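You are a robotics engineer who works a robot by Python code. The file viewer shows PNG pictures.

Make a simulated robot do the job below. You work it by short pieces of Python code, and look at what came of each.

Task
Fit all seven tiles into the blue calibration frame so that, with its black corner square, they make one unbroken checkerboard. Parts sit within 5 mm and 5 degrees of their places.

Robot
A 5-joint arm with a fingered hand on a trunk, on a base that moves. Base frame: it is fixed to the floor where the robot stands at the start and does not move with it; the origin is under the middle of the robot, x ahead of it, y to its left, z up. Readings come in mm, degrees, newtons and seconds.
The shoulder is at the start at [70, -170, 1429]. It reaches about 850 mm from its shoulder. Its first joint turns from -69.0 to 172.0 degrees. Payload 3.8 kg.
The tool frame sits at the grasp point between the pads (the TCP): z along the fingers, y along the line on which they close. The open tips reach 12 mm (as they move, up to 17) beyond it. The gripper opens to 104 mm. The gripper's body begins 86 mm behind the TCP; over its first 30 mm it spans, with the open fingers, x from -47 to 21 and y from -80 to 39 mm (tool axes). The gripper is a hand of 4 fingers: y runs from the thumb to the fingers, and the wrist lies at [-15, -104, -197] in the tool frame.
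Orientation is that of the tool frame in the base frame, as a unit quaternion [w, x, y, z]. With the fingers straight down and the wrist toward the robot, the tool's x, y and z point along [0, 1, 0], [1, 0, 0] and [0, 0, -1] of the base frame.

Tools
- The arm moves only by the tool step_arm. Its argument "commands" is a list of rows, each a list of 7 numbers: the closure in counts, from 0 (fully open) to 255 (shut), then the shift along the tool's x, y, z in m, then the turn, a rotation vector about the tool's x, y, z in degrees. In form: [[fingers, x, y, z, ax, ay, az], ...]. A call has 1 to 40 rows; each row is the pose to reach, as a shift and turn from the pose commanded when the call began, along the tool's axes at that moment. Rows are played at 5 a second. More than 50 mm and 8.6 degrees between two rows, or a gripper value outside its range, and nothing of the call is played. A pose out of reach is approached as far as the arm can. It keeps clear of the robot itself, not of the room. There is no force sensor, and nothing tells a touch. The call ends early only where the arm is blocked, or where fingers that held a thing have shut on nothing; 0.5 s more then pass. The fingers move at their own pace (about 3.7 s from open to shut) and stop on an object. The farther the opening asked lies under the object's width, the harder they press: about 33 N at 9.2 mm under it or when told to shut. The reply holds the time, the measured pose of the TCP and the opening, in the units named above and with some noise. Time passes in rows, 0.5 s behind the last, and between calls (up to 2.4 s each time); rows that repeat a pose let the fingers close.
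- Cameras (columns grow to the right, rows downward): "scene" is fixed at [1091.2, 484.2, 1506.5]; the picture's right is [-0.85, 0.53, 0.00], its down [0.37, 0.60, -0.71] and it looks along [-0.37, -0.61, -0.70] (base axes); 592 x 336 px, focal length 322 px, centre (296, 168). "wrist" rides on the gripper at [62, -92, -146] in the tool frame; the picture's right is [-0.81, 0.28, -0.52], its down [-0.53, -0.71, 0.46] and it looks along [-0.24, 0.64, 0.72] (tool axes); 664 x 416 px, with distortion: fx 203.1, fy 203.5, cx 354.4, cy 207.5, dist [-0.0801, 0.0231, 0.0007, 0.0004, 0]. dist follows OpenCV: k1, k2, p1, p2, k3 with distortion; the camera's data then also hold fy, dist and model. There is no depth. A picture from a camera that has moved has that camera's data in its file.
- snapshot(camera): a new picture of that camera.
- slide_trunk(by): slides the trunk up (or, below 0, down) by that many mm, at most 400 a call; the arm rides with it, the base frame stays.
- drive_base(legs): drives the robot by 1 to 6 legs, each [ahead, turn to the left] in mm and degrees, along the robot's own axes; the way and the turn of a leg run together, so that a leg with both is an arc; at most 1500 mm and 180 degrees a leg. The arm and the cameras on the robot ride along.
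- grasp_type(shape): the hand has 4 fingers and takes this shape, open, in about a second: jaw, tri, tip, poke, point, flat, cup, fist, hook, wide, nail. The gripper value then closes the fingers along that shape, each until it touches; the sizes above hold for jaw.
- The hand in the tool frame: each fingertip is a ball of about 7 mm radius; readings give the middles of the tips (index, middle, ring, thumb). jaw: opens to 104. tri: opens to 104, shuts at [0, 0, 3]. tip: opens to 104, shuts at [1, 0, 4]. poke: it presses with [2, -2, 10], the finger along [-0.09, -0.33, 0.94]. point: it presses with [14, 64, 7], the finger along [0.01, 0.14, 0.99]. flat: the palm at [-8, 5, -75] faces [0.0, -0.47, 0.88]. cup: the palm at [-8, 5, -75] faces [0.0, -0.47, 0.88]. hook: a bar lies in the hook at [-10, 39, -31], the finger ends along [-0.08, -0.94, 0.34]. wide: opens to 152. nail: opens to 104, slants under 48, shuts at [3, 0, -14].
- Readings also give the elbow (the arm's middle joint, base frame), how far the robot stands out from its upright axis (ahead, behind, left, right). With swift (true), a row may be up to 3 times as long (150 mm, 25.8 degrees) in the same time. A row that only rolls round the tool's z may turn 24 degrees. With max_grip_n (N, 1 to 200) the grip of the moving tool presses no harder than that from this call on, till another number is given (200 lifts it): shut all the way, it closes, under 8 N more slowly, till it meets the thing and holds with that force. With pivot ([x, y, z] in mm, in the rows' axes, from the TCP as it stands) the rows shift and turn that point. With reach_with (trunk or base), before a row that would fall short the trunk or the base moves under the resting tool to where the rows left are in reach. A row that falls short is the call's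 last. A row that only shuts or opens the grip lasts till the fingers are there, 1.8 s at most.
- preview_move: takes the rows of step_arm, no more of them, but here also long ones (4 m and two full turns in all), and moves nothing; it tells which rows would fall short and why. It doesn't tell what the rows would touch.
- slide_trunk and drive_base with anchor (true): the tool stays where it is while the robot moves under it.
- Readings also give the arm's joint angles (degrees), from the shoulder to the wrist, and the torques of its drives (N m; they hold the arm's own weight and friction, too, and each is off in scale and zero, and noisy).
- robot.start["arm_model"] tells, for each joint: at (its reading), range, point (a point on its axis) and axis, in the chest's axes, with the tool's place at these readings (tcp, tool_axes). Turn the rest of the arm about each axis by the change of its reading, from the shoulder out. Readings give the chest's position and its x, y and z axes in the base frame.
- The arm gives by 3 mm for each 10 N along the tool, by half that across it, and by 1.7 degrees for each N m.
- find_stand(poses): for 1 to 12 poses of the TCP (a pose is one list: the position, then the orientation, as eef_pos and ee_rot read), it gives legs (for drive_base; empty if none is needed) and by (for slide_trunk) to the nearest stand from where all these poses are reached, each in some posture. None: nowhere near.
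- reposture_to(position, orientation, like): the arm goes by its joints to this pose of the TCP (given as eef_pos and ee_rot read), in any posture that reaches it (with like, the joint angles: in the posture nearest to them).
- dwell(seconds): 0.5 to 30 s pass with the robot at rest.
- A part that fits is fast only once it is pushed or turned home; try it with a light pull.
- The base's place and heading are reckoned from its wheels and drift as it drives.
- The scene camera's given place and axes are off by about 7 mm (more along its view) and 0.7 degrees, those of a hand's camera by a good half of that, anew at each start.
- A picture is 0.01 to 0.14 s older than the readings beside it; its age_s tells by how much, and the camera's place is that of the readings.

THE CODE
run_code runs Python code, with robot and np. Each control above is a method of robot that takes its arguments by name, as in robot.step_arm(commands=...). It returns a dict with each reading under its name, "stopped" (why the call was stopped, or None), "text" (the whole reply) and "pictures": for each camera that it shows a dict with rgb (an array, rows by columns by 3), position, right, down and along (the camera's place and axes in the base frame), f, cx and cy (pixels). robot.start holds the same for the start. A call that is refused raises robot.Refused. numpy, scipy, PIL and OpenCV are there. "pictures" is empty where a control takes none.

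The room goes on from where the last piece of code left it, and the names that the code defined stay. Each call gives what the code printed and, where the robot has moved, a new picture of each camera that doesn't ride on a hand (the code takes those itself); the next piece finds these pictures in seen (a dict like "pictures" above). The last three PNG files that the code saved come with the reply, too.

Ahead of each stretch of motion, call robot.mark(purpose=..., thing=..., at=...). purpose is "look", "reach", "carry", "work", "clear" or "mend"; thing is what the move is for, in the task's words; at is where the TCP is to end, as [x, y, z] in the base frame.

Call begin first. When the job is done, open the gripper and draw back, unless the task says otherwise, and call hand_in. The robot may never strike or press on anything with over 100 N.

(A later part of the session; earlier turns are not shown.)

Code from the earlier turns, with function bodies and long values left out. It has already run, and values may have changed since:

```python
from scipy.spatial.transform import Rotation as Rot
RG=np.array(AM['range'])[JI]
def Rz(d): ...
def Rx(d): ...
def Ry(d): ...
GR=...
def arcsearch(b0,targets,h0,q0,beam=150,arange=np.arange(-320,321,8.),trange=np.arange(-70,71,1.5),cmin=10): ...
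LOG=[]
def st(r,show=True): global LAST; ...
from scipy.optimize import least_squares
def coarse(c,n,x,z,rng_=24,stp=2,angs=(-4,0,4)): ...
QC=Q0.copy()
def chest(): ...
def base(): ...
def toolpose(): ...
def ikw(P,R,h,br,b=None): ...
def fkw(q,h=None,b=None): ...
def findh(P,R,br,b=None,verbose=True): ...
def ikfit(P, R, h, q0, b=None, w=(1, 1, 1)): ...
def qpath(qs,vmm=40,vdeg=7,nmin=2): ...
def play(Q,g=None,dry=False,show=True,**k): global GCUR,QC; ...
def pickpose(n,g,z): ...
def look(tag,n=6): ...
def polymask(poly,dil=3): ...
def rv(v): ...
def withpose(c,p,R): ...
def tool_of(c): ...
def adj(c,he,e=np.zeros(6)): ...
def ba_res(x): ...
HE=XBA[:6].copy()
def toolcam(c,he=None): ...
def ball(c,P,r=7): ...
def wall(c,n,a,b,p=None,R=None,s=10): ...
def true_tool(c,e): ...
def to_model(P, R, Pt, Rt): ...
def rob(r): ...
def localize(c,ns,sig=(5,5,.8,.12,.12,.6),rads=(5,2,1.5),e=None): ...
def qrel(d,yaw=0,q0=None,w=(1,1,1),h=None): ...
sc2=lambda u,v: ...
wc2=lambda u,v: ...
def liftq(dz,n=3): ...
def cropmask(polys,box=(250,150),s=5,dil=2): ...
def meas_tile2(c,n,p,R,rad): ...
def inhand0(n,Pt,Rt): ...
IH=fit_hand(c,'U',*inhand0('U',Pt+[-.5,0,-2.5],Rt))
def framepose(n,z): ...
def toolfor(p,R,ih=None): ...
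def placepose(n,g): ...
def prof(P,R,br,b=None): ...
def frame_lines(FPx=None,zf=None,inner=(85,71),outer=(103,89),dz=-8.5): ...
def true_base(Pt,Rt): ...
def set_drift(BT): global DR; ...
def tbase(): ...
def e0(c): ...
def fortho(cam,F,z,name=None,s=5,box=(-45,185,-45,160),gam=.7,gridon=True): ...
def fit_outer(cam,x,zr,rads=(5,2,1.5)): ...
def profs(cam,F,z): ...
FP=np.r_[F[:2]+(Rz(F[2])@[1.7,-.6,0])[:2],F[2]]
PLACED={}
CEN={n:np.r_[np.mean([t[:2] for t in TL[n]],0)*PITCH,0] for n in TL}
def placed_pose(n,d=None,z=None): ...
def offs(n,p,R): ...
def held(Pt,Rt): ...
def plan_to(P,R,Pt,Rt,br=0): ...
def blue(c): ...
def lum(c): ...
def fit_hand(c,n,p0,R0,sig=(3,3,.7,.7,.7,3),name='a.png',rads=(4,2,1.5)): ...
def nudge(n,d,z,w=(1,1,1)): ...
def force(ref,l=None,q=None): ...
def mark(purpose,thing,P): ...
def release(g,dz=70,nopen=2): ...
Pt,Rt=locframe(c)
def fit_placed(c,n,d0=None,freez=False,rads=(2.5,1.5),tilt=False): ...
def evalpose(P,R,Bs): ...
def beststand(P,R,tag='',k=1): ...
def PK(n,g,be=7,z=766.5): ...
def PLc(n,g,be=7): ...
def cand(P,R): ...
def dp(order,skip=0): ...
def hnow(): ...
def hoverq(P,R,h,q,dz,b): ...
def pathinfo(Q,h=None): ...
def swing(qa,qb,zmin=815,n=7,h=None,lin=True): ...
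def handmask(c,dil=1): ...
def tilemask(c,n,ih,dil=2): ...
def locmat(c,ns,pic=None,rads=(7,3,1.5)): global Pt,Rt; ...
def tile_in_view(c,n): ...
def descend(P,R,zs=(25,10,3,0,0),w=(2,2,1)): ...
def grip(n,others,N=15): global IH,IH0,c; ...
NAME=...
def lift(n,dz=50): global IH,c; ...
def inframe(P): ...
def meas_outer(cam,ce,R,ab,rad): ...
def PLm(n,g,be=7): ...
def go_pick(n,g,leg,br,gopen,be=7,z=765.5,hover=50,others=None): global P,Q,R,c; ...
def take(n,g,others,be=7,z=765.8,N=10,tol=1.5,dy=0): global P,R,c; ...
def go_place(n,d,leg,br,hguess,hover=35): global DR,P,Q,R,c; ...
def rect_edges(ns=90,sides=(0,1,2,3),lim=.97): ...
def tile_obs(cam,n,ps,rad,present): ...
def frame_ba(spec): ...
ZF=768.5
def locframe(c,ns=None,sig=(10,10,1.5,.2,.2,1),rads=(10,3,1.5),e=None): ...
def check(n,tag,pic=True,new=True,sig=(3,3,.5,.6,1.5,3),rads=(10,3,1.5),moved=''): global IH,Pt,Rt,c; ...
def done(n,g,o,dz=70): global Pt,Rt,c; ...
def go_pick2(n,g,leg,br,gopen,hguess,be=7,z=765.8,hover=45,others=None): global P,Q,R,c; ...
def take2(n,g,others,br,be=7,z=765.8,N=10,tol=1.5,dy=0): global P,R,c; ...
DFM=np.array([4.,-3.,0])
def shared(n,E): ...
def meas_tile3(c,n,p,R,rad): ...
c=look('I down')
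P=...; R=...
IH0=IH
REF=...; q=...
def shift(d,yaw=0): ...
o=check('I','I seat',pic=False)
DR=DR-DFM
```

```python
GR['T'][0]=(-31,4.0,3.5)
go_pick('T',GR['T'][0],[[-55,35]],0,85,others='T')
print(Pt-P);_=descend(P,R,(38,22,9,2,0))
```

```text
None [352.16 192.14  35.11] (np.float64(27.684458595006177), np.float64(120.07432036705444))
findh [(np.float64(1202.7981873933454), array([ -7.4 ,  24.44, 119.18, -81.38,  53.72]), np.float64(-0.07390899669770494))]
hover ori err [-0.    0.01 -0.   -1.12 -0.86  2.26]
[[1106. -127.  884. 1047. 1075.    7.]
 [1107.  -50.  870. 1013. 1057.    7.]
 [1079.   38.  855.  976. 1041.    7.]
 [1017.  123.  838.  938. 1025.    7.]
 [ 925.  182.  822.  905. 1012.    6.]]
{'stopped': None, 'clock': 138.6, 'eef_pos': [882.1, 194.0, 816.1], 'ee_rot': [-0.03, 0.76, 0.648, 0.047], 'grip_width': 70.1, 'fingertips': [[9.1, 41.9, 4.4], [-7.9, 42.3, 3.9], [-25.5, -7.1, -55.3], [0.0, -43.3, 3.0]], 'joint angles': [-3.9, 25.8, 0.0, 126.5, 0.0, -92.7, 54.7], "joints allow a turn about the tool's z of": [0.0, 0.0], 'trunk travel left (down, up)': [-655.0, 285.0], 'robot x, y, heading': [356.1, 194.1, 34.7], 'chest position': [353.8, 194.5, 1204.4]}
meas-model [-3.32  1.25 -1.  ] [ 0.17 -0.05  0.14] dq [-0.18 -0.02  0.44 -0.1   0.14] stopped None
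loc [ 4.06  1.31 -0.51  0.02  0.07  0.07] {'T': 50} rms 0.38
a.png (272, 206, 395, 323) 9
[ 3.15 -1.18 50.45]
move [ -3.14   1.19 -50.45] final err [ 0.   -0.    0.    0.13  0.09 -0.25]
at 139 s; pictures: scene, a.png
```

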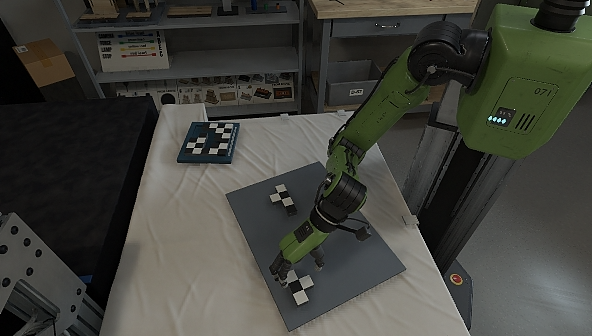

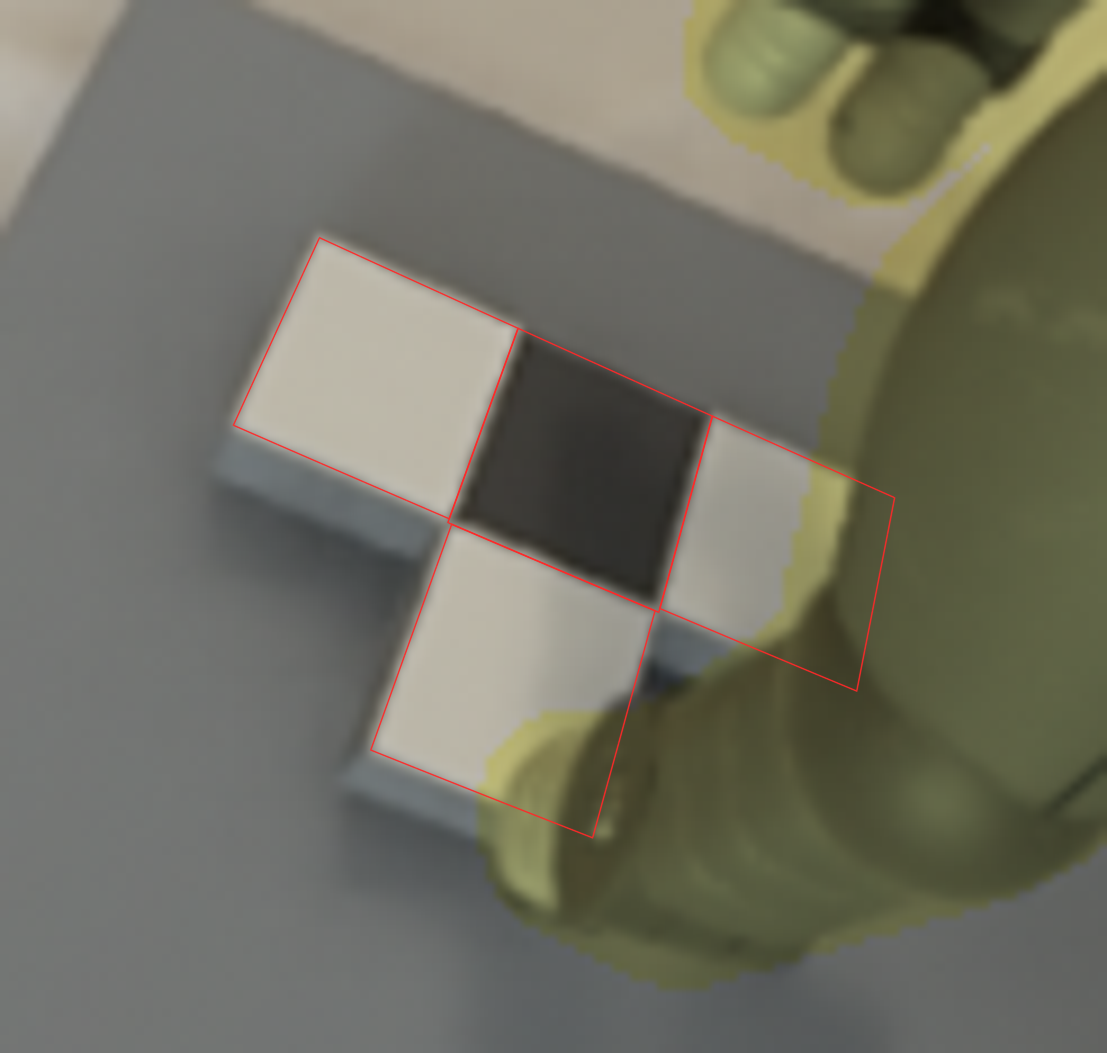

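```python
def grip(n,others,N=15):
    global c,IH,IH0
    play([QC,QC],g=255,max_grip_n=N);c=look(n+' grip',8);c['mask']=handmask(c)
    IH=fit_hand(c,n,*inhand0(n,Pt,Rt),sig=(3,3,.4,.5,.5,3),name='a.png');IH0=IH
    p,R_=held(Pt,Rt);print('tile z',(p+R_@CEN[n])[2],'tips below top',[round(float(-(IH[1].T@(np.array(f)-IH[0]))[2]),1) for f in LAST['fingertips']])
if take('T',GR['T'][0],'',z=765.9,dy=1,tol=2):
    lift('T');IH0=IH
    P,R=toolfor(*placed_pose('T',(.2,1.5,0)))
    H=arcsearch(tbase(),[(inframe(P),R)],hnow(),QC,beam=120,arange=np.arange(-200,201,5.),cmin=20)
```

```text
T vs map [-0.01  0.02  0.03]
move [ -2.14   1.08 -50.05] final err [ 0.   -0.    0.    0.08  0.05 -0.15]
meas-model [ 0.42  1.27 -0.75] [-0.03  0.2   0.15] dq [ 0.42 -0.24  0.06 -0.5  -0.37] stopped None
loc [ 3.36  0.78 -0.13  0.04  0.09 -0.14] {'T': 44} rms 0.49
a.png (288, 182, 423, 312) 8
err tool axes [1.51 1.25 0.45] [ 0.26 -0.19  0.  ]
{'stopped': None, 'clock': 142.1, 'eef_pos': [883.9, 194.9, 766.2], 'ee_rot': [-0.041, 0.744, 0.666, 0.043], 'grip_width': 49.0, 'fingertips': [[8.8, 31.0, 3.3], [-9.0, 30.5, 4.8], [-24.8, -7.2, -62.5], [0.2, -35.0, 3.0]], 'joint angles': [-7.3, 23.9, 0.0, 119.4, 0.0, -81.7, 52.7], "joints allow a turn about the tool's z of": [0.0, 0.0], 'trunk travel left (down, up)': [-655.0, 285.0], 'robot x, y, heading': [356.1, 194.1, 34.7], 'chest position': [353.9, 194.4, 1204.3]}
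meas-model [ 0.52  1.17 -0.75] [-0.03  0.21 -0.01] dq [ 0.32 -0.24  0.06 -0.5  -0.37] stopped None
inhand [-0.1  -0.81  0.14 -0.35  0.23 -0.83] sd [0.1  0.21 0.32 0.32 0.36 0.21] 100 16 rms 0.25
a.png (287, 183, 422, 313) 8
tile z 766.1456585146556 tips below top [3.1, 6.7, -58.9, 3.0]
meas-model [0.33 2.26 0.66] [-0.08  0.25  0.06] dq [ 0.48 -0.27 -0.02 -0.5  -0.42] stopped None
49.0 [[8.8, 31.0, 3.3], [-9.0, 30.5, 4.8], [-25.4, -5.8, -66.0], [0.2, -35.0, 3.0]]
inhand [-0.12  0.27  0.4  -0.45 -0.18  0.03] sd [0.15 0.33 0.56 0.54 0.58 0.28] 84 7 rms 0.29
a.png (287, 183, 422, 313) 8
cost 403
(np.float64(135.0), np.float64(-46.0)) [485.4 223.6 -11.4] al 582 clear 25 165 [1040.      1.    -59.17  121.62   56.77   24.42  143.41    0.18    3.21]
at 143 s; pictures: scene, a.png
```

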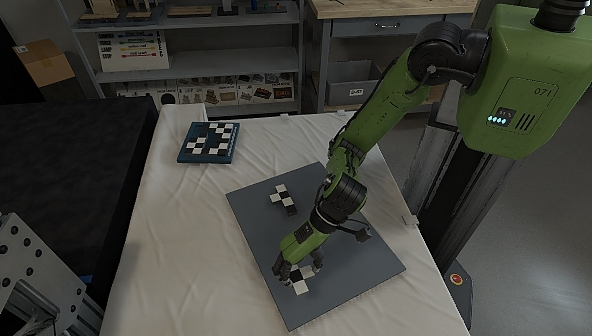

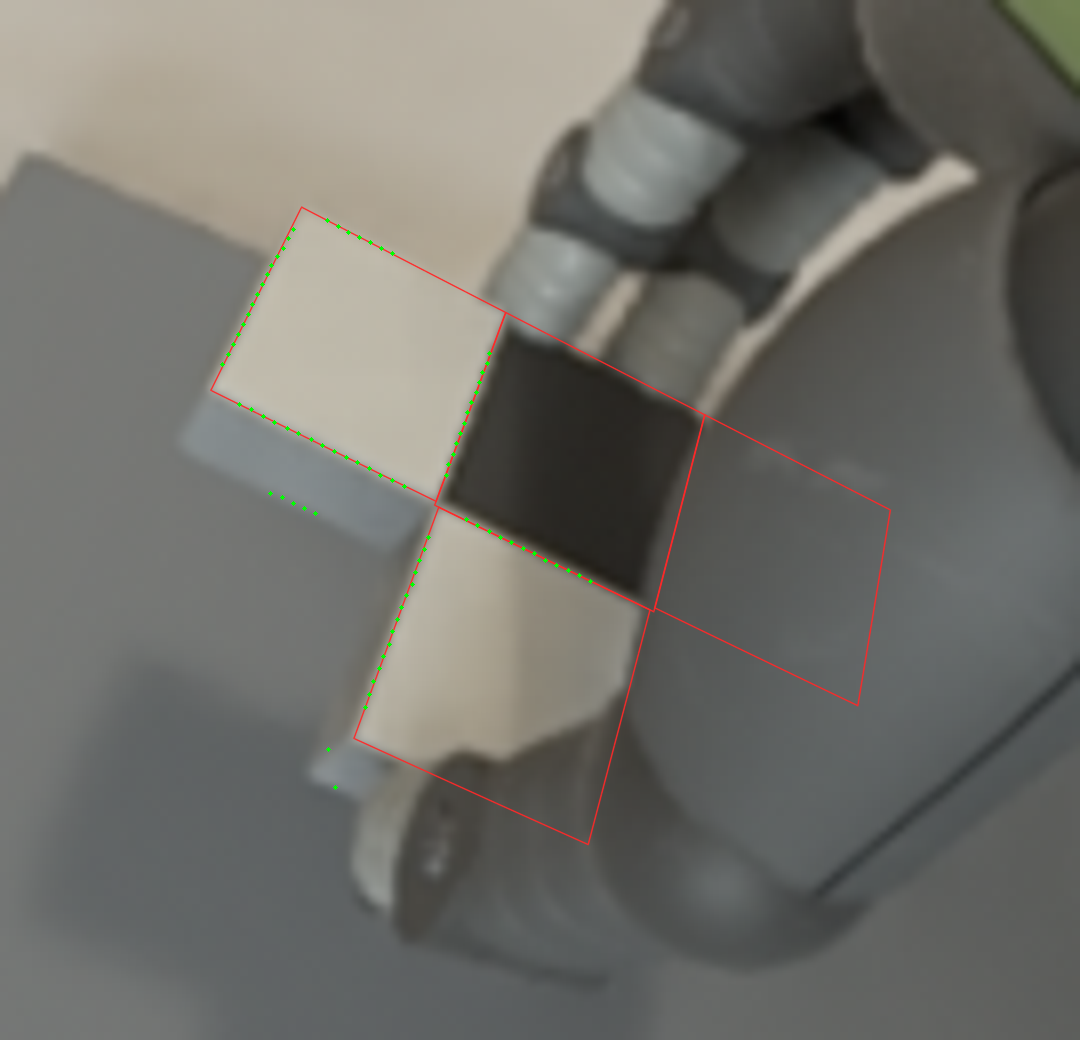

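```python
if go_place('T',(.2,1.5,0),[[134,-45.3]],1,1045,hover=35):
    o=check('T','T over')
    for m in PLACED: fit_placed(c,m)
    q,by=plan_to(*toolfor(*placed_pose('T',(.2,1.5,0))),Pt,Rt,1)
```

```text
None [480.53 223.47 -10.58] (np.float64(27.145749000297844), np.float64(163.76522630760348))
findh [(np.float64(1039.5850227580968), array([-58.93, 120.92,  56.16,  24.78, 143.37]), np.float64(-0.1840095686393899))]
trunk above 163.91497724190322
[[ 859. -170.  818.  902. 1008.    7.]
 [ 864. -276.  836.  960.  998.   16.]
 [ 852. -383.  858. 1064.  996.   24.]
 [ 851. -452.  878. 1167. 1018.   23.]
 [ 848. -514.  905. 1234. 1067.   15.]
 [ 888. -498.  932. 1266. 1124.    7.]]
{'stopped': None, 'clock': 149.8, 'eef_pos': [893.3, -487.3, 934.4], 'ee_rot': [-0.036, 0.876, 0.478, 0.046], 'grip_width': 49.1, 'fingertips': [[8.8, 31.0, 3.3], [-9.0, 30.5, 4.8], [-24.6, -4.1, -65.9], [0.2, -35.0, 3.0]], 'joint angles': [-59.1, 121.3, 0.0, 56.1, 0.0, 24.8, 143.5], "joints allow a turn about the tool's z of": [0.0, 0.0], 'trunk travel left (down, up)': [-656.0, 284.0], 'robot x, y, heading': [478.2, 225.3, -10.4], 'chest position': [477.4, 220.2, 1203.8]}
meas-model [ 2.51 -0.06  0.82] [-0.14  0.13  0.15] dq [-0.17  0.38 -0.06  0.02  0.13] stopped None
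inhand [ 0.02  0.12 -0.1  -0.21  0.55 -0.  ] sd [0.11 0.24 0.38 0.38 0.44 0.24] 106 31 rms 0.28
locframe [ 4.74 -3.24 -0.43  0.2  -0.03 -0.02] [204, 131, 150, 165, 113, 58] [45, 44, 90, 25] rms px 0.15
HELD OFF [ 0.21  3.99 36.05  0.03  0.68 -0.07]
a.png (119, 166, 422, 416) 4
U placed [ -0.32  -0.2   -0.44 768.5   -0.    -0.  ] sd [0.03 0.02 0.04 0.01 0.01 0.01] 131 0.43
L placed [  0.11  -0.44   0.03 768.5   -0.    -0.  ] sd [0.03 0.03 0.06 0.01 0.01 0.01] 150 0.34
N placed [ -0.09  -1.03  -0.31 768.5    0.     0.  ] sd [0.04 0.04 0.07 0.01 0.01 0.01] 165 0.37
V placed [  0.31  -0.49  -0.06 768.5   -0.    -0.  ] sd [0.04 0.03 0.09 0.01 0.01 0.01] 114 0.51
I placed [  0.29  -0.25  -0.28 768.5   -0.     0.  ] sd [0.06 0.06 0.35 0.01 0.01 0.01] 58 0.42
findh [(np.float64(1046.8161717400983), array([-59.22, 120.79,  57.25,  23.24, 142.81]), np.float64(-0.18725803913505884))]
q [-59.45 120.84  57.2   23.17 142.91] [-0.    0.    0.   -0.   -0.03  0.02] trunk by -28.183828259901702
at 152 s; pictures: scene, a.png
```

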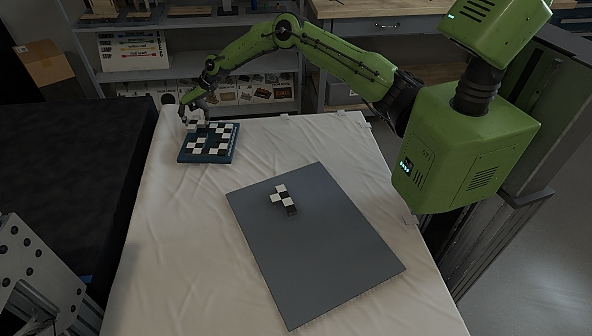

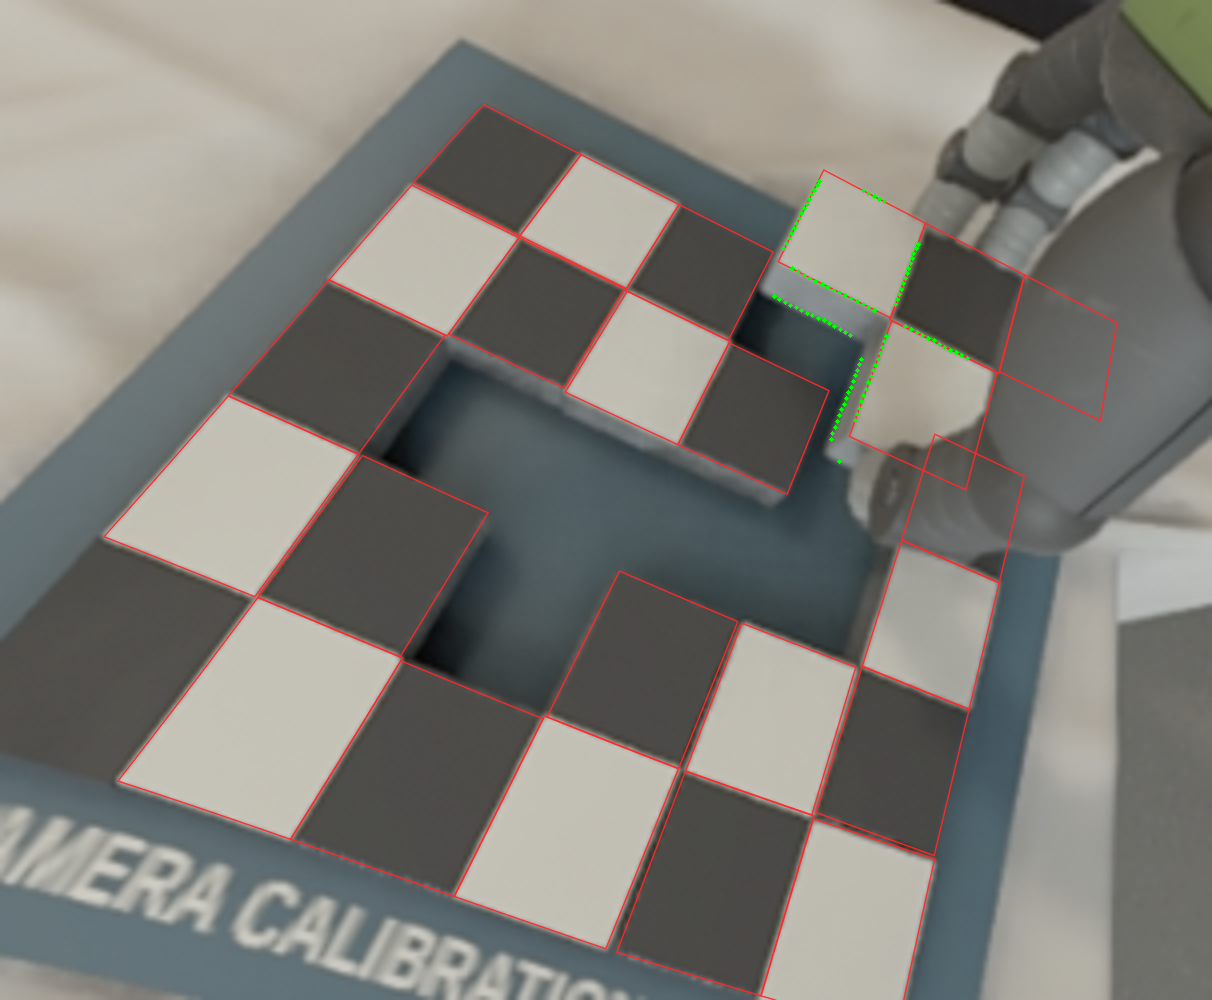

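```python
IH0=IH
play(qpath([q]),show=False);o=check('T','T low',pic=False)
if abs(o[0]-.15)<.5 and o[1]>.5 and abs(o[5])<.7:
    st(robot.slide_trunk(by=-(o[2]-9)),False);REF=[LOG[-3]];print('force',force(REF));LOW=True;o=check('T','T mid')
```

```text
meas-model [1.91 1.11 1.1 ] [ 0.14  0.1  -0.31] dq [-0.15  0.36  0.1  -0.07  0.59] stopped None
inhand [ 0.36 -0.06  0.07  0.02 -0.14  0.91] sd [0.11 0.24 0.38 0.35 0.41 0.23] 114 30 rms 0.27
locframe [ 5.43 -2.88 -0.84  0.22 -0.01 -0.05] [202, 130, 150, 165, 115, 47] [44, 44, 89, 25] rms px 0.15
HELD OFF [-0.32  0.66 27.08 -0.15  0.01 -1.  ]
at 153 s; pictures: scene
```

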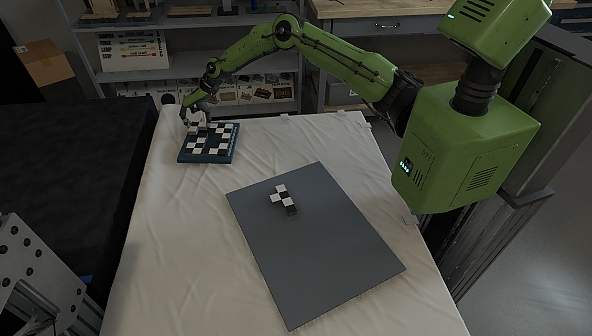

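```python
q,by=plan_to(*toolfor(*placed_pose('T',(.15,1.2,-.1))),Pt,Rt,1)
play([q,q],show=False);o=check('T','T low2',pic=False)
if abs(o[0]-.15)<.6 and o[1]>.3 and abs(o[5])<.9:
    REF=LOG[-2:];st(robot.slide_trunk(by=-(o[2]-9)),False);print('force',force(REF));LOW=True;o=check('T','T mid')
```

```text
findh [(np.float64(1043.5033090813263), array([-58.78, 120.66,  56.82,  24.15, 141.88]), np.float64(-0.18668703585917934))]
q [-58.93 120.7   56.79  24.1  141.95] [-0.    0.    0.   -0.   -0.03  0.02] trunk by -31.49669091867372
meas-model [ 2.06  0.74 -0.51] [0.32 0.2  0.  ] dq [-0.27  0.4  -0.09  0.2   0.55] stopped None
inhand [ 0.18 -0.01  0.15 -0.26 -0.18  0.58] sd [0.11 0.24 0.37 0.36 0.42 0.23] 115 30 rms 0.31
locframe [ 5.78 -2.48 -1.36  0.18  0.11 -0.13] [212, 131, 150, 165, 119, 48] [45, 44, 90, 33] rms px 0.16
HELD OFF [ 0.86  0.69 31.14  0.14 -0.07  0.23]
at 154 s; pictures: scene
```

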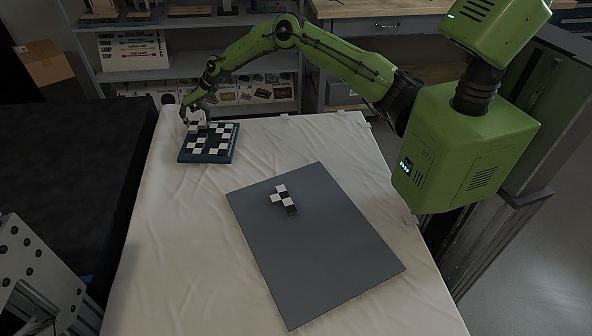

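```python
st(robot.slide_trunk(by=-(o[2]-19.5)),False);o=check('T','T low3',pic=False)
if abs(o[0]-.15)>.45:
    shift([.15-o[0],.8-o[1],-1]);o=check('T','T low4',pic=False)
if abs(o[0]-.15)<.65 and o[1]>-.1 and abs(o[5])<.9:
    REF=LOG[-2:];st(robot.slide_trunk(by=-(o[2]-8.5)),False);print('force',force(REF));LOW=True;o=check('T','T mid')
```

```text
inhand [ 0.12  0.02  0.14 -0.08 -0.08  0.41] sd [0.11 0.24 0.37 0.35 0.42 0.23] 115 30 rms 0.27
locframe [ 4.27 -3.57 -1.37  0.18  0.07 -0.07] [195, 128, 150, 165, 111, 44] [44, 45, 86, 20] rms px 0.16
HELD OFF [ 0.95  1.53 20.39  0.06  0.05  0.45]
meas-model [ 1.65 -0.03  3.59] [ 0.32  0.13 -0.05] dq [-0.16  0.39 -0.42  0.64  0.54] stopped None
inhand [ 0.11  0.02  0.14 -0.05 -0.07  0.41] sd [0.11 0.24 0.37 0.35 0.42 0.23] 115 30 rms 0.26
locframe [ 6.05 -3.28 -0.68  0.18  0.05 -0.04] [198, 129, 150, 167, 111, 45] [44, 44, 87, 23] rms px 0.16
HELD OFF [ 0.18  0.89 19.46 -0.02  0.19  0.53]
force [ 0.61 -0.94  0.91]
inhand [ 0.12 -0.01  0.07  0.3   0.02  0.47] sd [0.11 0.26 0.4  0.37 0.51 0.23] 85 0 rms 0.25
locframe [ 5.5  -3.26  0.46  0.15  0.01 -0.05] [202, 128, 150, 164, 105, 45] [45, 56, 84, 17] rms px 0.16
HELD OFF [ 0.3   0.58  8.97 -0.36  0.2   0.47]
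a.png (105, 145, 422, 416) 4
at 156 s; pictures: scene, a.png
```

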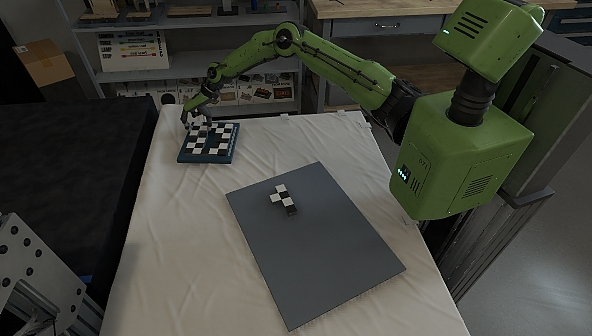

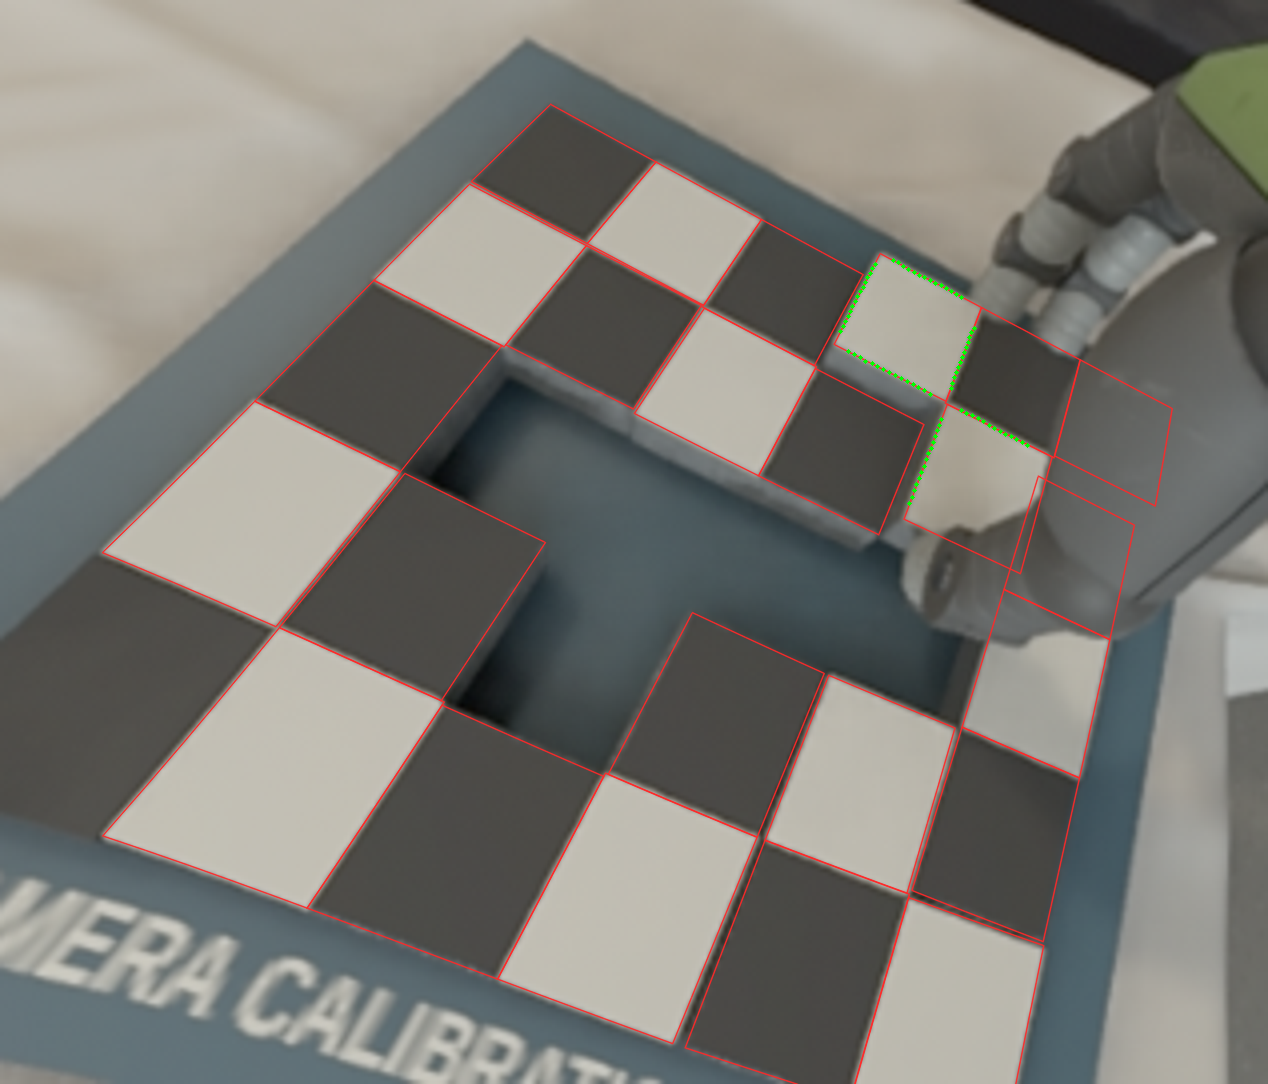

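```python
shift([-.4,-1.0,-.8],-.3);o=check('T','T mid2',pic=False)
if o[1]<.2 and o[0]<.5:
    st(robot.slide_trunk(by=-(o[2]-3.2)),False);print('force',force(REF));o=check('T','T in',moved='I')
```

```text
meas-model [ 2.08 -0.2   0.69] [0.01 0.21 0.08] dq [-0.32  0.48 -0.55  0.61  0.3 ] stopped None
inhand [ 0.09  0.02  0.08  0.39 -0.07  0.44] sd [0.11 0.26 0.4  0.38 0.52 0.23] 84 0 rms 0.26
locframe [ 5.46 -2.39 -0.2   0.14  0.06 -0.06] [201, 129, 150, 164, 109, 47] [45, 56, 84, 16] rms px 0.16
HELD OFF [ 0.5  -0.19  7.74 -0.46  0.18  0.6 ]
at 157 s; pictures: scene
```

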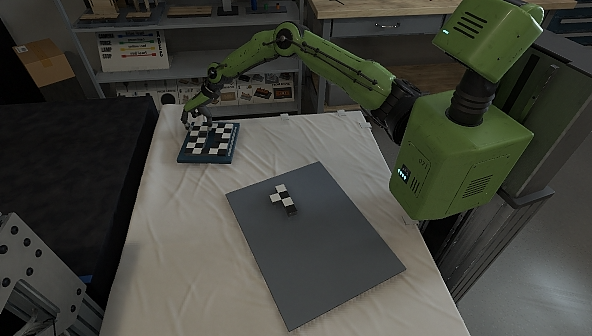

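```python
shift([-.6,-.3,0],-.2);o=check('T','T mid3',pic=False)
if o[1]<.2 and o[0]<.45:
    st(robot.slide_trunk(by=-(o[2]-3.0)),False);print('force',force(REF));o=check('T','T in',moved='I')
```

```text
meas-model [ 3.01 -0.76  1.49] [-0.14  0.31  0.15] dq [-0.44  0.55 -0.5   0.45  0.42] stopped None
inhand [0.06 0.03 0.12 0.39 0.02 0.47] sd [0.11 0.26 0.4  0.38 0.52 0.23] 84 0 rms 0.25
locframe [ 5.26 -2.9  -0.57  0.25  0.03 -0.07] [202, 128, 150, 164, 103, 48] [45, 56, 84, 17] rms px 0.16
HELD OFF [-0.24 -0.08  7.18 -0.46  0.25  0.5 ]
force [ 1.43 -1.09  1.04]
inhand [0.05 0.04 0.09 0.55 0.05 0.66] sd [0.11 0.26 0.4  0.38 0.51 0.23] 84 0 rms 0.27
locframe [ 5.22 -2.57 -1.11  0.2   0.    0.  ] [200, 130, 150, 162, 103] [46, 55, 83, 16] rms px 0.16
HELD OFF [-0.51 -0.57  2.98 -0.65  0.34  0.37]
I placed [  0.38  -0.94   0.26 768.5   -0.     0.  ] sd [0.06 0.06 0.2  0.01 0.01 0.01] 48 0.32
a.png (103, 141, 422, 416) 4
at 158 s; pictures: scene, a.png
```

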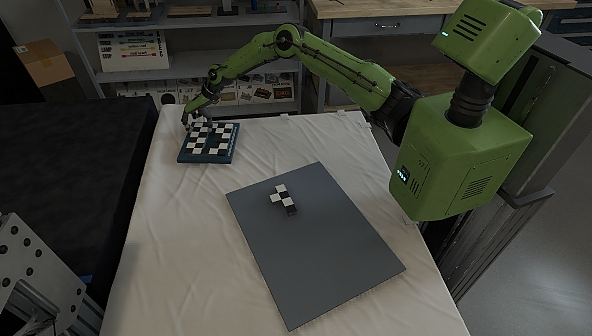

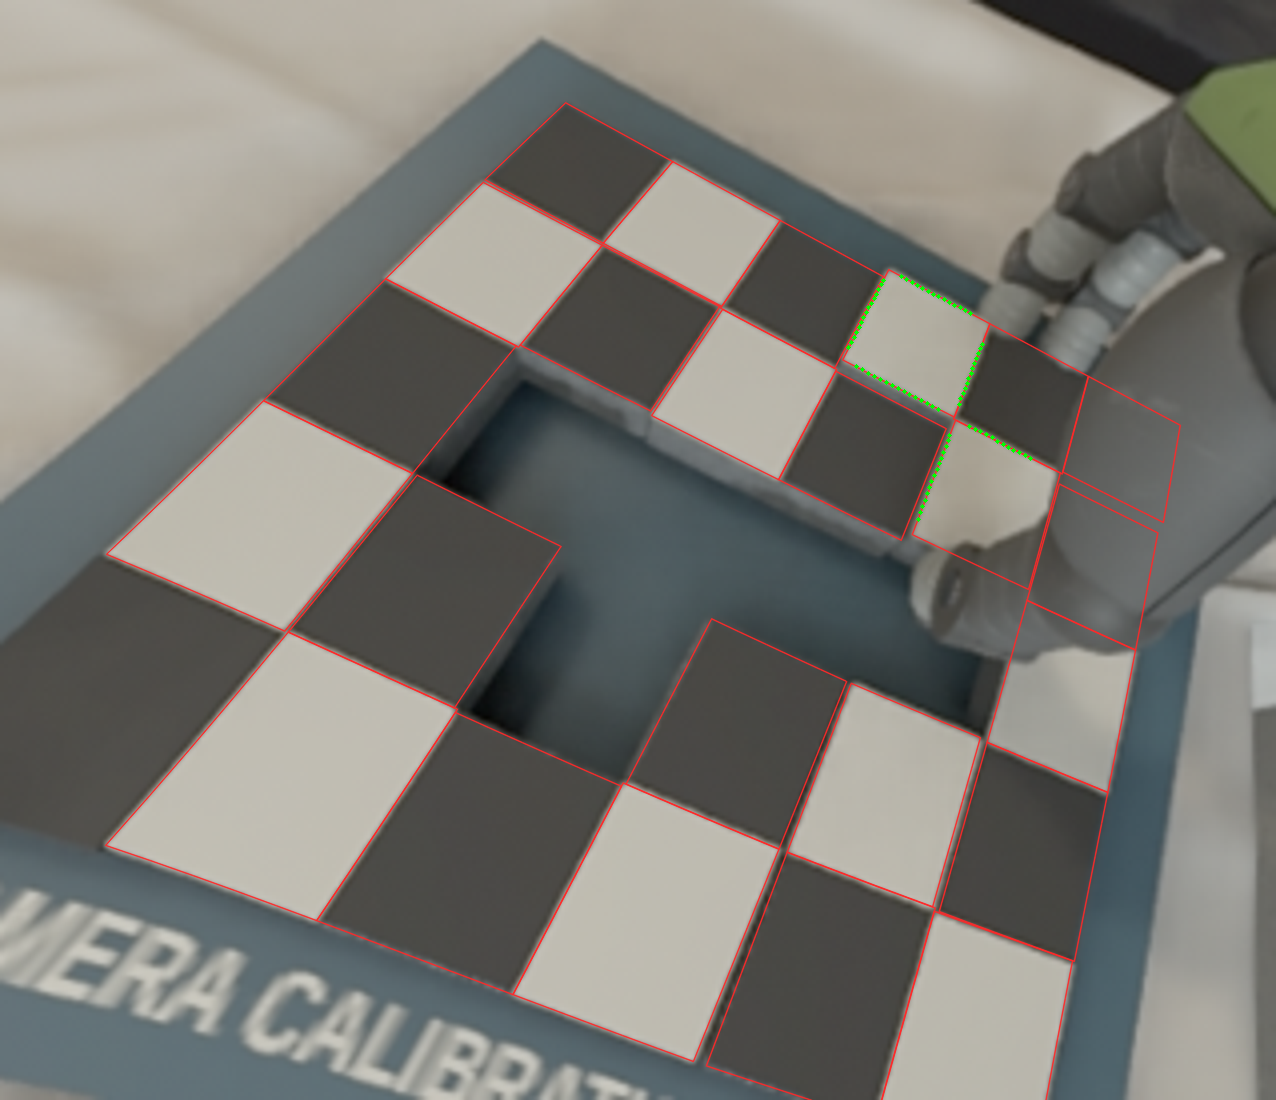

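```python
q,e=qrel(Rz(FP[2])@[.4,1.2,.3]);mark('clear',NAME['T'],toolpose()[0])
play([q,q,q,q],g=[255,255,108,108]);PLACED['T']=np.array([0,0,0.]);LOW=False
def survey(tag,ref='UV',pic=True,ns=None):
    global c,Pt,Rt
    c=look(tag,8);c['mask']=handmask(c);Pt,Rt=locframe(c,list(ref));set_drift(true_base(Pt,Rt)[0])
    for m in (ns or list(PLACED)):
        x=fit_placed(c,m,rads=(3,1.5))
        if m not in ref: PLACED[m]=x[:3]
    print('tips in frame',[(Rz(-FP[2])@(Pt+Rt@np.array(f)-[*FP[:2],ZF])).round(1) for f in LAST['fingertips']])
    if pic: fortho(adj(c,HE,c['e']),FP,ZF,'b.png',gam=.55)
survey('T open',ref='UVL')
def pointq(tp,X,Rdes,q0,w=(2,1,1)):
    # put tool point tp on the frame point X
    Xw=Rz(FP[2])@np.array(X,float)+[*FP[:2],ZF];Xm,Rm=to_model(Xw,Rdes,Pt,Rt)
    pm,R0m=fkw(QC);Xm=Xm+R0m@tp-(to_model(Pt+Rt@tp,Rt,Pt,Rt)[0]-pm)
    def f(q):
        p,Q_=fkw(q);return np.r_[(p+Q_@tp-Xm)*10,Rot.from_matrix(Rm.T@Q_).as_rotvec(degrees=True)*w]
    r=least_squares(f,q0,bounds=(RG[:,0]+1,RG[:,1]-1));p,Q_=fkw(r.x)
    print(X,r.x,'ori',r.fun[3:]/w,'finger z',[round(float(X[2]+(Q_@(np.array(f)-tp))[2]),1) for f in LAST['fingertips'][:2]]);return r.x
tp=np.array(LAST['fingertips'][3]);Rd=Rt@Rx(-3);qs=[];q=QC
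for X,Rr in [((106,58,0),Rt@Rx(-1)),((92,57,-1),Rt@Rx(-2)),((74,57,-1.5),Rd),((56,57,-1.5),Rd),((44,58,-1.5),Rd),((42,61,-1.5),Rd),((42,63.3,-1.5),Rd),((42,64.8,-1.5),Rd)]:
    q=pointq(tp,X,Rr,q);qs.append(q)
```

```text
{'stopped': None, 'clock': 159.5, 'eef_pos': [891.2, -484.6, 774.0], 'ee_rot': [-0.036, 0.873, 0.484, 0.043], 'grip_width': 59.7, 'fingertips': [[8.1, 36.8, 3.7], [-8.8, 37.1, 4.3], [-24.6, -7.5, -55.7], [0.5, -38.7, 2.9]], 'joint angles': [-59.2, 121.1, 0.0, 56.9, 0.0, 24.1, 142.5], "joints allow a turn about the tool's z of": [0.0, 0.0], 'trunk travel left (down, up)': [-500.0, 440.0], 'robot x, y, heading': [478.2, 225.3, -10.4], 'chest position': [477.4, 221.6, 1048.5]}
meas-model [ 2.31 -0.99  0.69] [0.13 0.26 0.29] dq [-0.38  0.51 -0.41  0.45  0.26] stopped None
locframe [ 5.89 -2.59 -1.69  0.13  0.07 -0.03] [193, 129, 99, 150] [46, 55, 82, 10] rms px 0.17
U placed [ -0.31  -0.18  -0.4  768.5   -0.     0.  ] sd [0.03 0.02 0.04 0.01 0.01 0.01] 131 0.47
L placed [  0.07  -0.44   0.03 768.5    0.    -0.  ] sd [0.03 0.02 0.05 0.01 0.01 0.01] 150 0.3
N placed [ -0.17  -1.05  -0.26 768.5   -0.     0.  ] sd [0.03 0.03 0.06 0.01 0.01 0.01] 165 0.36
V placed [  0.33  -0.47   0.02 768.5   -0.    -0.  ] sd [0.04 0.03 0.09 0.01 0.01 0.01] 99 0.4
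I placed [  0.37  -0.92   0.2  768.5   -0.     0.  ] sd [0.06 0.06 0.2  0.01 0.01 0.01] 47 0.36
T placed [ -0.23  -0.44   0.87 768.5   -0.     0.  ] sd [0.04 0.07 0.13 0.01 0.01 0.01] 90 0.37
tips in frame [array([101.5, 137.9,  -0. ]), array([118.2, 138.2,  -2.5]), array([140.7,  95.1,  56.5]), array([109.4,  62.4,   1.7])]
(106, 58, 0) [-56.83 119.09  59.96  21.94 140.58] ori [ 0.04  0.96 -0.6 ] finger z [0.3, -2.4]
(92, 57, -1) [-55.06 118.71  63.48  19.22 140.05] ori [ 0.05  1.89 -1.2 ] finger z [0.8, -2.2]
(74, 57, -1.5) [-53.51 118.86  67.34  15.92 140.04] ori [ 0.02  2.66 -1.72] finger z [1.9, -1.3]
(56, 57, -1.5) [-53.01 119.93  69.98  13.94 141.07] ori [-0.01  3.22 -2.12] finger z [2.1, -1.3]
(44, 58, -1.5) [-53.   121.02  71.52  12.46 142.14] ori [-0.04  3.31 -2.21] finger z [2.1, -1.3]
(42, 61, -1.5) [-53.64 121.91  71.23  12.06 143.05] ori [-0.05  2.84 -1.9 ] finger z [2.0, -1.2]
(42, 63.3, -1.5) [-54.16 122.47  70.77  11.98 143.63] ori [-0.05  2.46 -1.65] finger z [1.9, -1.2]
(42, 64.8, -1.5) [-54.5  122.84  70.46  11.93 144.01] ori [-0.04  2.22 -1.49] finger z [1.8, -1.2]
at 160 s; pictures: scene, b.png
```

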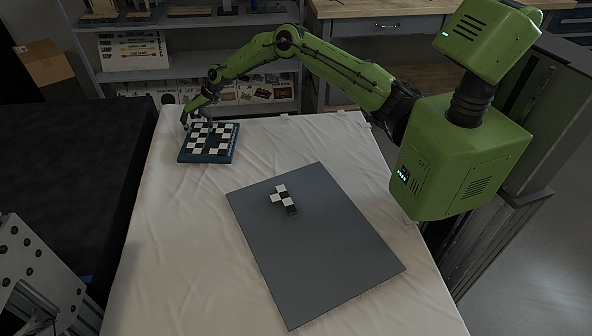

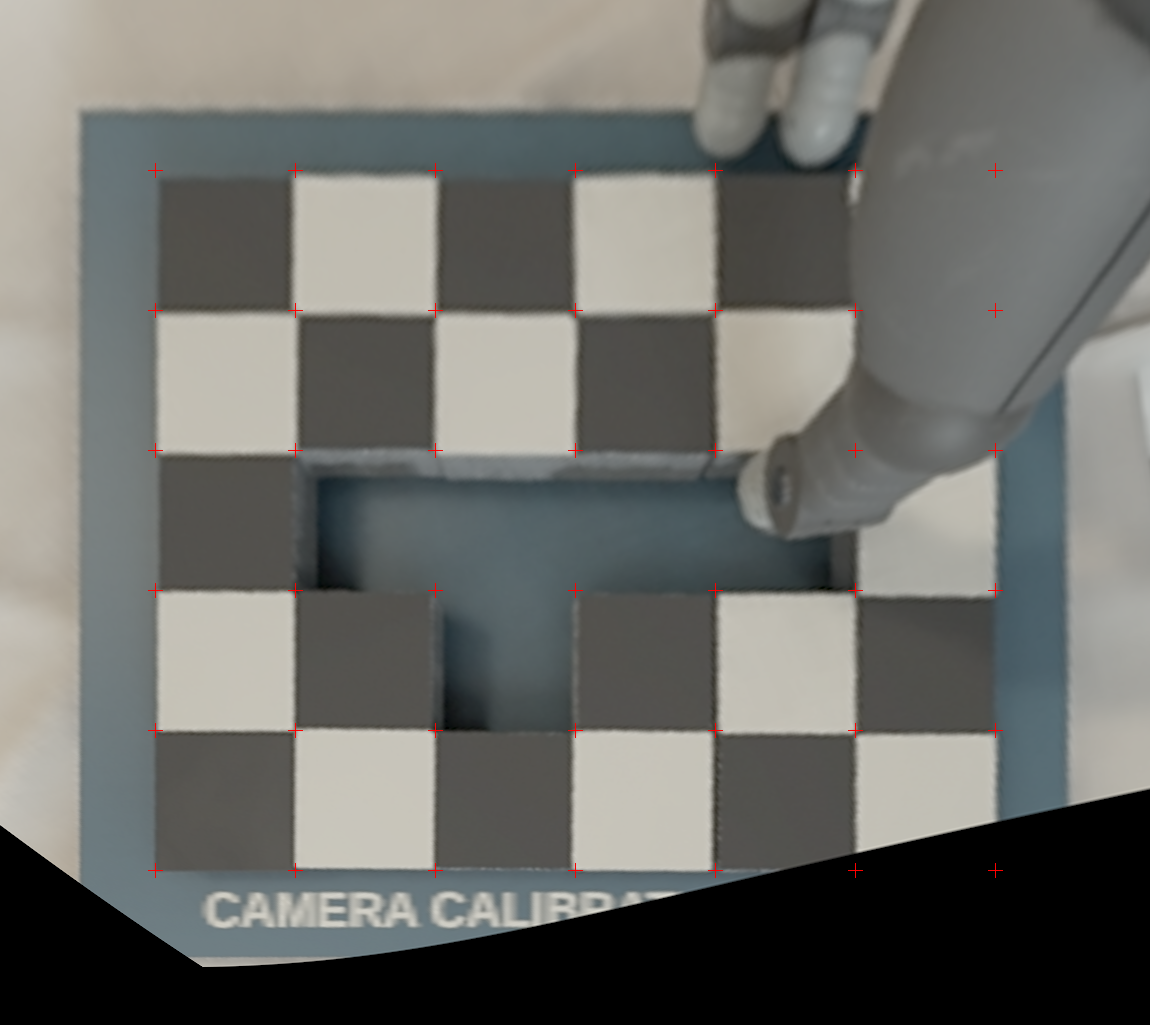

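```python
tp=np.array([0,-43,2.9]);qs=[QC];q=QC
for X,Rr in [((104,58,.5),Rt@Rx(-1)),((91,58,-.5),Rt@Rx(-2)),((74,58,-1),Rd),((56,58.5,-1),Rd),((45,59.5,-1),Rd),((42,61.5,-1),Rd)]:
    q=pointq(tp,X,Rr,q);qs.append(q)
mark('work','far row of tiles, pushed to the frame wall',fkw(q)[0])
play(qs,g=85,show=False);REF=LOG[-1:]
survey('push0',ref='UVL',pic=False,ns='NT')
```

```text
(104, 58, 0.5) [-57.62 120.13  59.54  21.51 141.66] ori [ 0.01  0.37 -0.23] finger z [0.8, -1.8]
(91, 58, -0.5) [-56.14 119.99  62.76  18.77 141.38] ori [ 0.03  1.05 -0.67] finger z [1.3, -1.5]
(74, 58, -1) [-54.62 120.15  66.47  15.58 141.38] ori [ 0.01  1.79 -1.15] finger z [2.4, -0.6]
(56, 58.5, -1) [-54.21 121.35  68.97  13.66 142.54] ori [-0.01  2.31 -1.51] finger z [2.6, -0.5]
(45, 59.5, -1) [-54.2  122.36  70.3   12.41 143.53] ori [-0.03  2.43 -1.61] finger z [2.6, -0.5]
(42, 61.5, -1) [-54.6  123.06  70.29  12.02 144.25] ori [-0.04  2.17 -1.45] finger z [2.6, -0.5]
meas-model [ 2.38 -0.51 -1.62] [ 0.14  0.21 -0.04] dq [-0.2   0.24 -0.09  0.18  0.35] stopped None
locframe [ 5.21 -3.2  -1.18 -0.03  0.05 -0.16] [155, 74, 62, 136] [41, 26, 88, 0] rms px 0.15
N placed [ -0.13  -0.99  -0.32 768.5   -0.    -0.  ] sd [0.04 0.05 0.08 0.01 0.01 0.01] 97 0.39
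T placed [ -0.29  -0.6    0.74 768.5    0.     0.  ] sd [0.07 0.05 0.15 0.01 0.01 0.01] 88 0.36
tips in frame [array([ 31.7, 145.9,   1. ]), array([ 49.3, 144.8,  -1.5]), array([74.5, 94.8, 52.9]), array([42.5, 61.2, -2.2])]
at 162 s; pictures: scene
```

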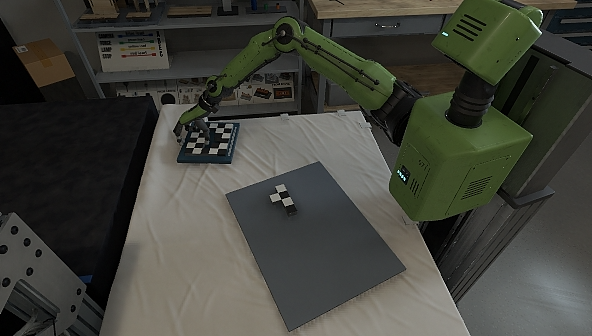

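```python
qa,_=qrel(Rz(FP[2])@[0,1.8,.2]);qb,_=qrel(Rz(FP[2])@[0,3.5,.3]);play([qa,qb,qb],show=False);print('force',force(REF))
survey('push1',ref='UV')
```

```text
meas-model [ 2.79 -0.6   1.18] [0.08 0.29 0.31] dq [-0.21  0.47 -0.23  0.31  0.21] stopped None
force [-0.06 -1.5   0.17]
locframe [ 6.35 -3.37 -0.56 -0.02  0.05 -0.13] [157, 61, 55] [42, 32, 83, 0] rms px 0.15
U placed [ -0.38  -0.14  -0.49 768.5    0.     0.  ] sd [0.04 0.03 0.06 0.01 0.01 0.01] 62 0.36
L placed [ -0.04  -0.03   0.23 768.5   -0.    -0.  ] sd [0.03 0.03 0.06 0.01 0.01 0.01] 136 0.38
N placed [ -0.25   0.    -0.81 768.5   -0.    -0.  ] sd [0.04 0.05 0.08 0.01 0.01 0.01] 96 0.36
V placed [  0.22  -0.53  -0.09 768.5   -0.     0.  ] sd [0.11 0.07 0.31 0.01 0.01 0.01] 55 0.32
I placed [  0.39  -1.02   0.07 768.5   -0.     0.  ] sd [0.05 0.05 0.13 0.01 0.01 0.01] 86 0.35
T placed [ -0.33  -0.6    0.77 768.5    0.     0.  ] sd [0.06 0.05 0.14 0.01 0.01 0.01] 103 0.29
tips in frame [array([ 31.1, 150.2,   1.9]), array([ 48.7, 149. ,  -0.4]), array([73.2, 99.1, 54.4]), array([41.7, 64.6, -1.1])]
at 162 s; pictures: scene, b.png
```

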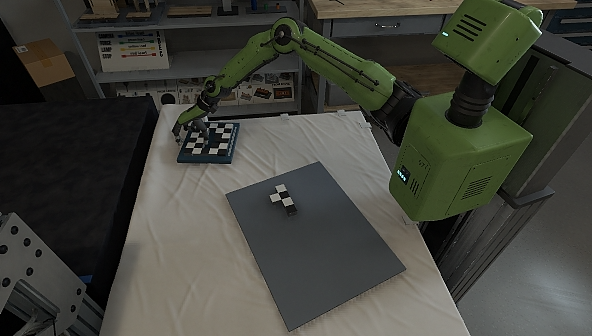

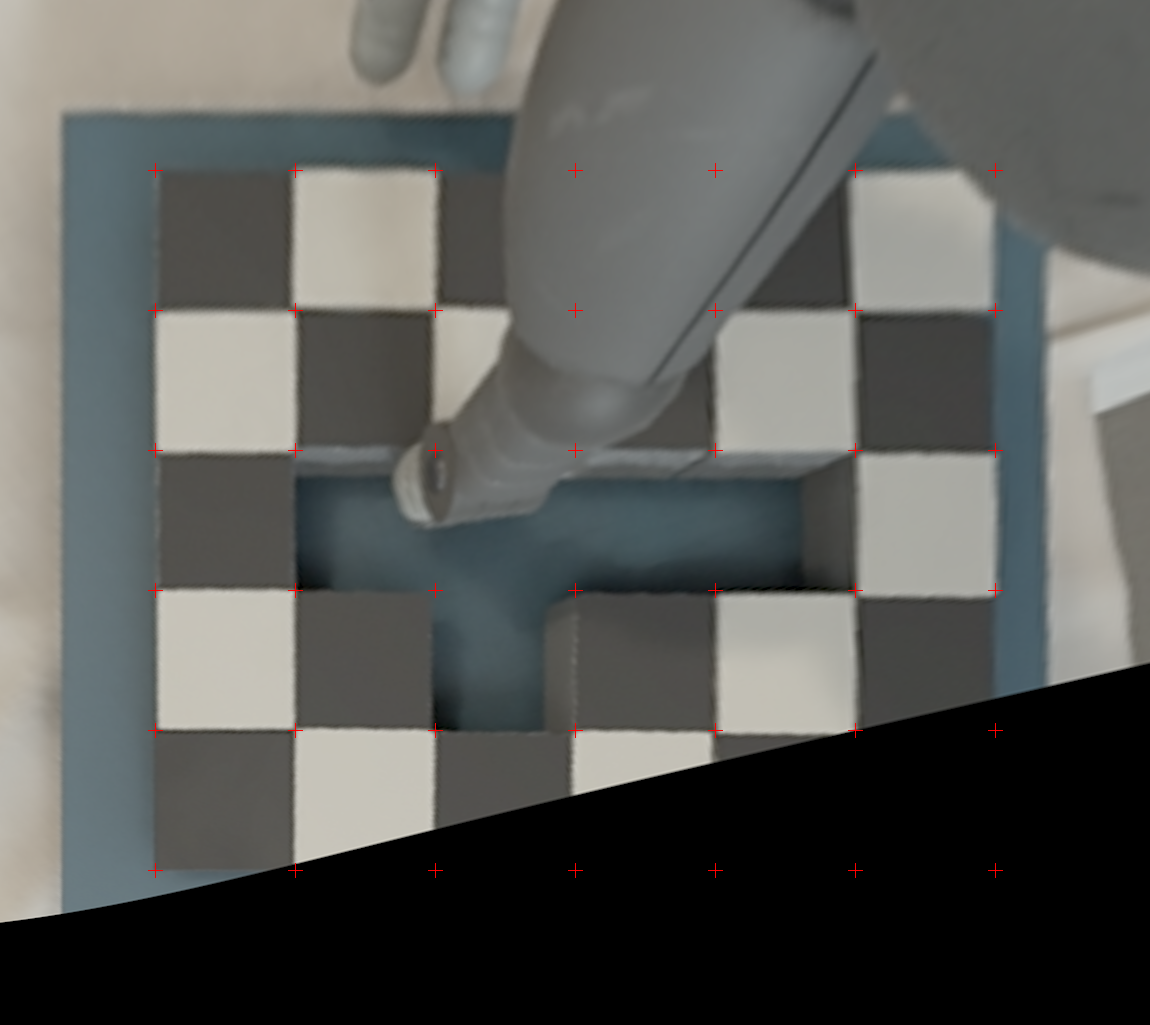

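```python
shift([0,1.5,0]);print('force',force(REF))
survey('push2',ref='UV')
```

```text
meas-model [ 1.62  0.2  -0.82] [0.08 0.19 0.04] dq [-0.34  0.5  -0.36  0.45  0.4 ] stopped None
force [-0.57 -0.8  -1.36]
locframe [ 5.16 -2.38 -0.15  0.02  0.06 -0.07] [164, 58, 52] [42, 38, 84, 0] rms px 0.14
U placed [ -0.39  -0.16  -0.5  768.5    0.    -0.  ] sd [0.04 0.03 0.06 0.01 0.01 0.01] 59 0.32
L placed [ -0.14   0.56   0.35 768.5   -0.    -0.  ] sd [0.03 0.03 0.05 0.01 0.01 0.01] 134 0.35
N placed [ -0.1    0.7   -0.03 768.5   -0.    -0.  ] sd [0.05 0.05 0.08 0.01 0.01 0.01] 95 0.37
V placed [  0.23  -0.53  -0.09 768.5   -0.     0.  ] sd [0.11 0.07 0.3  0.01 0.01 0.01] 52 0.33
I placed [  0.38  -1.03   0.   768.5   -0.     0.  ] sd [0.05 0.04 0.14 0.01 0.01 0.01] 85 0.34
T placed [ -0.3   -0.07  -0.1  768.5    0.     0.  ] sd [0.06 0.05 0.14 0.01 0.01 0.01] 106 0.4
tips in frame [array([ 31.9, 151.6,   1.5]), array([ 49.5, 150.4,  -0.7]), array([ 73.6, 100.5,  54.3]), array([42.1, 66. , -1.2])]
at 163 s; pictures: scene, b.png
```

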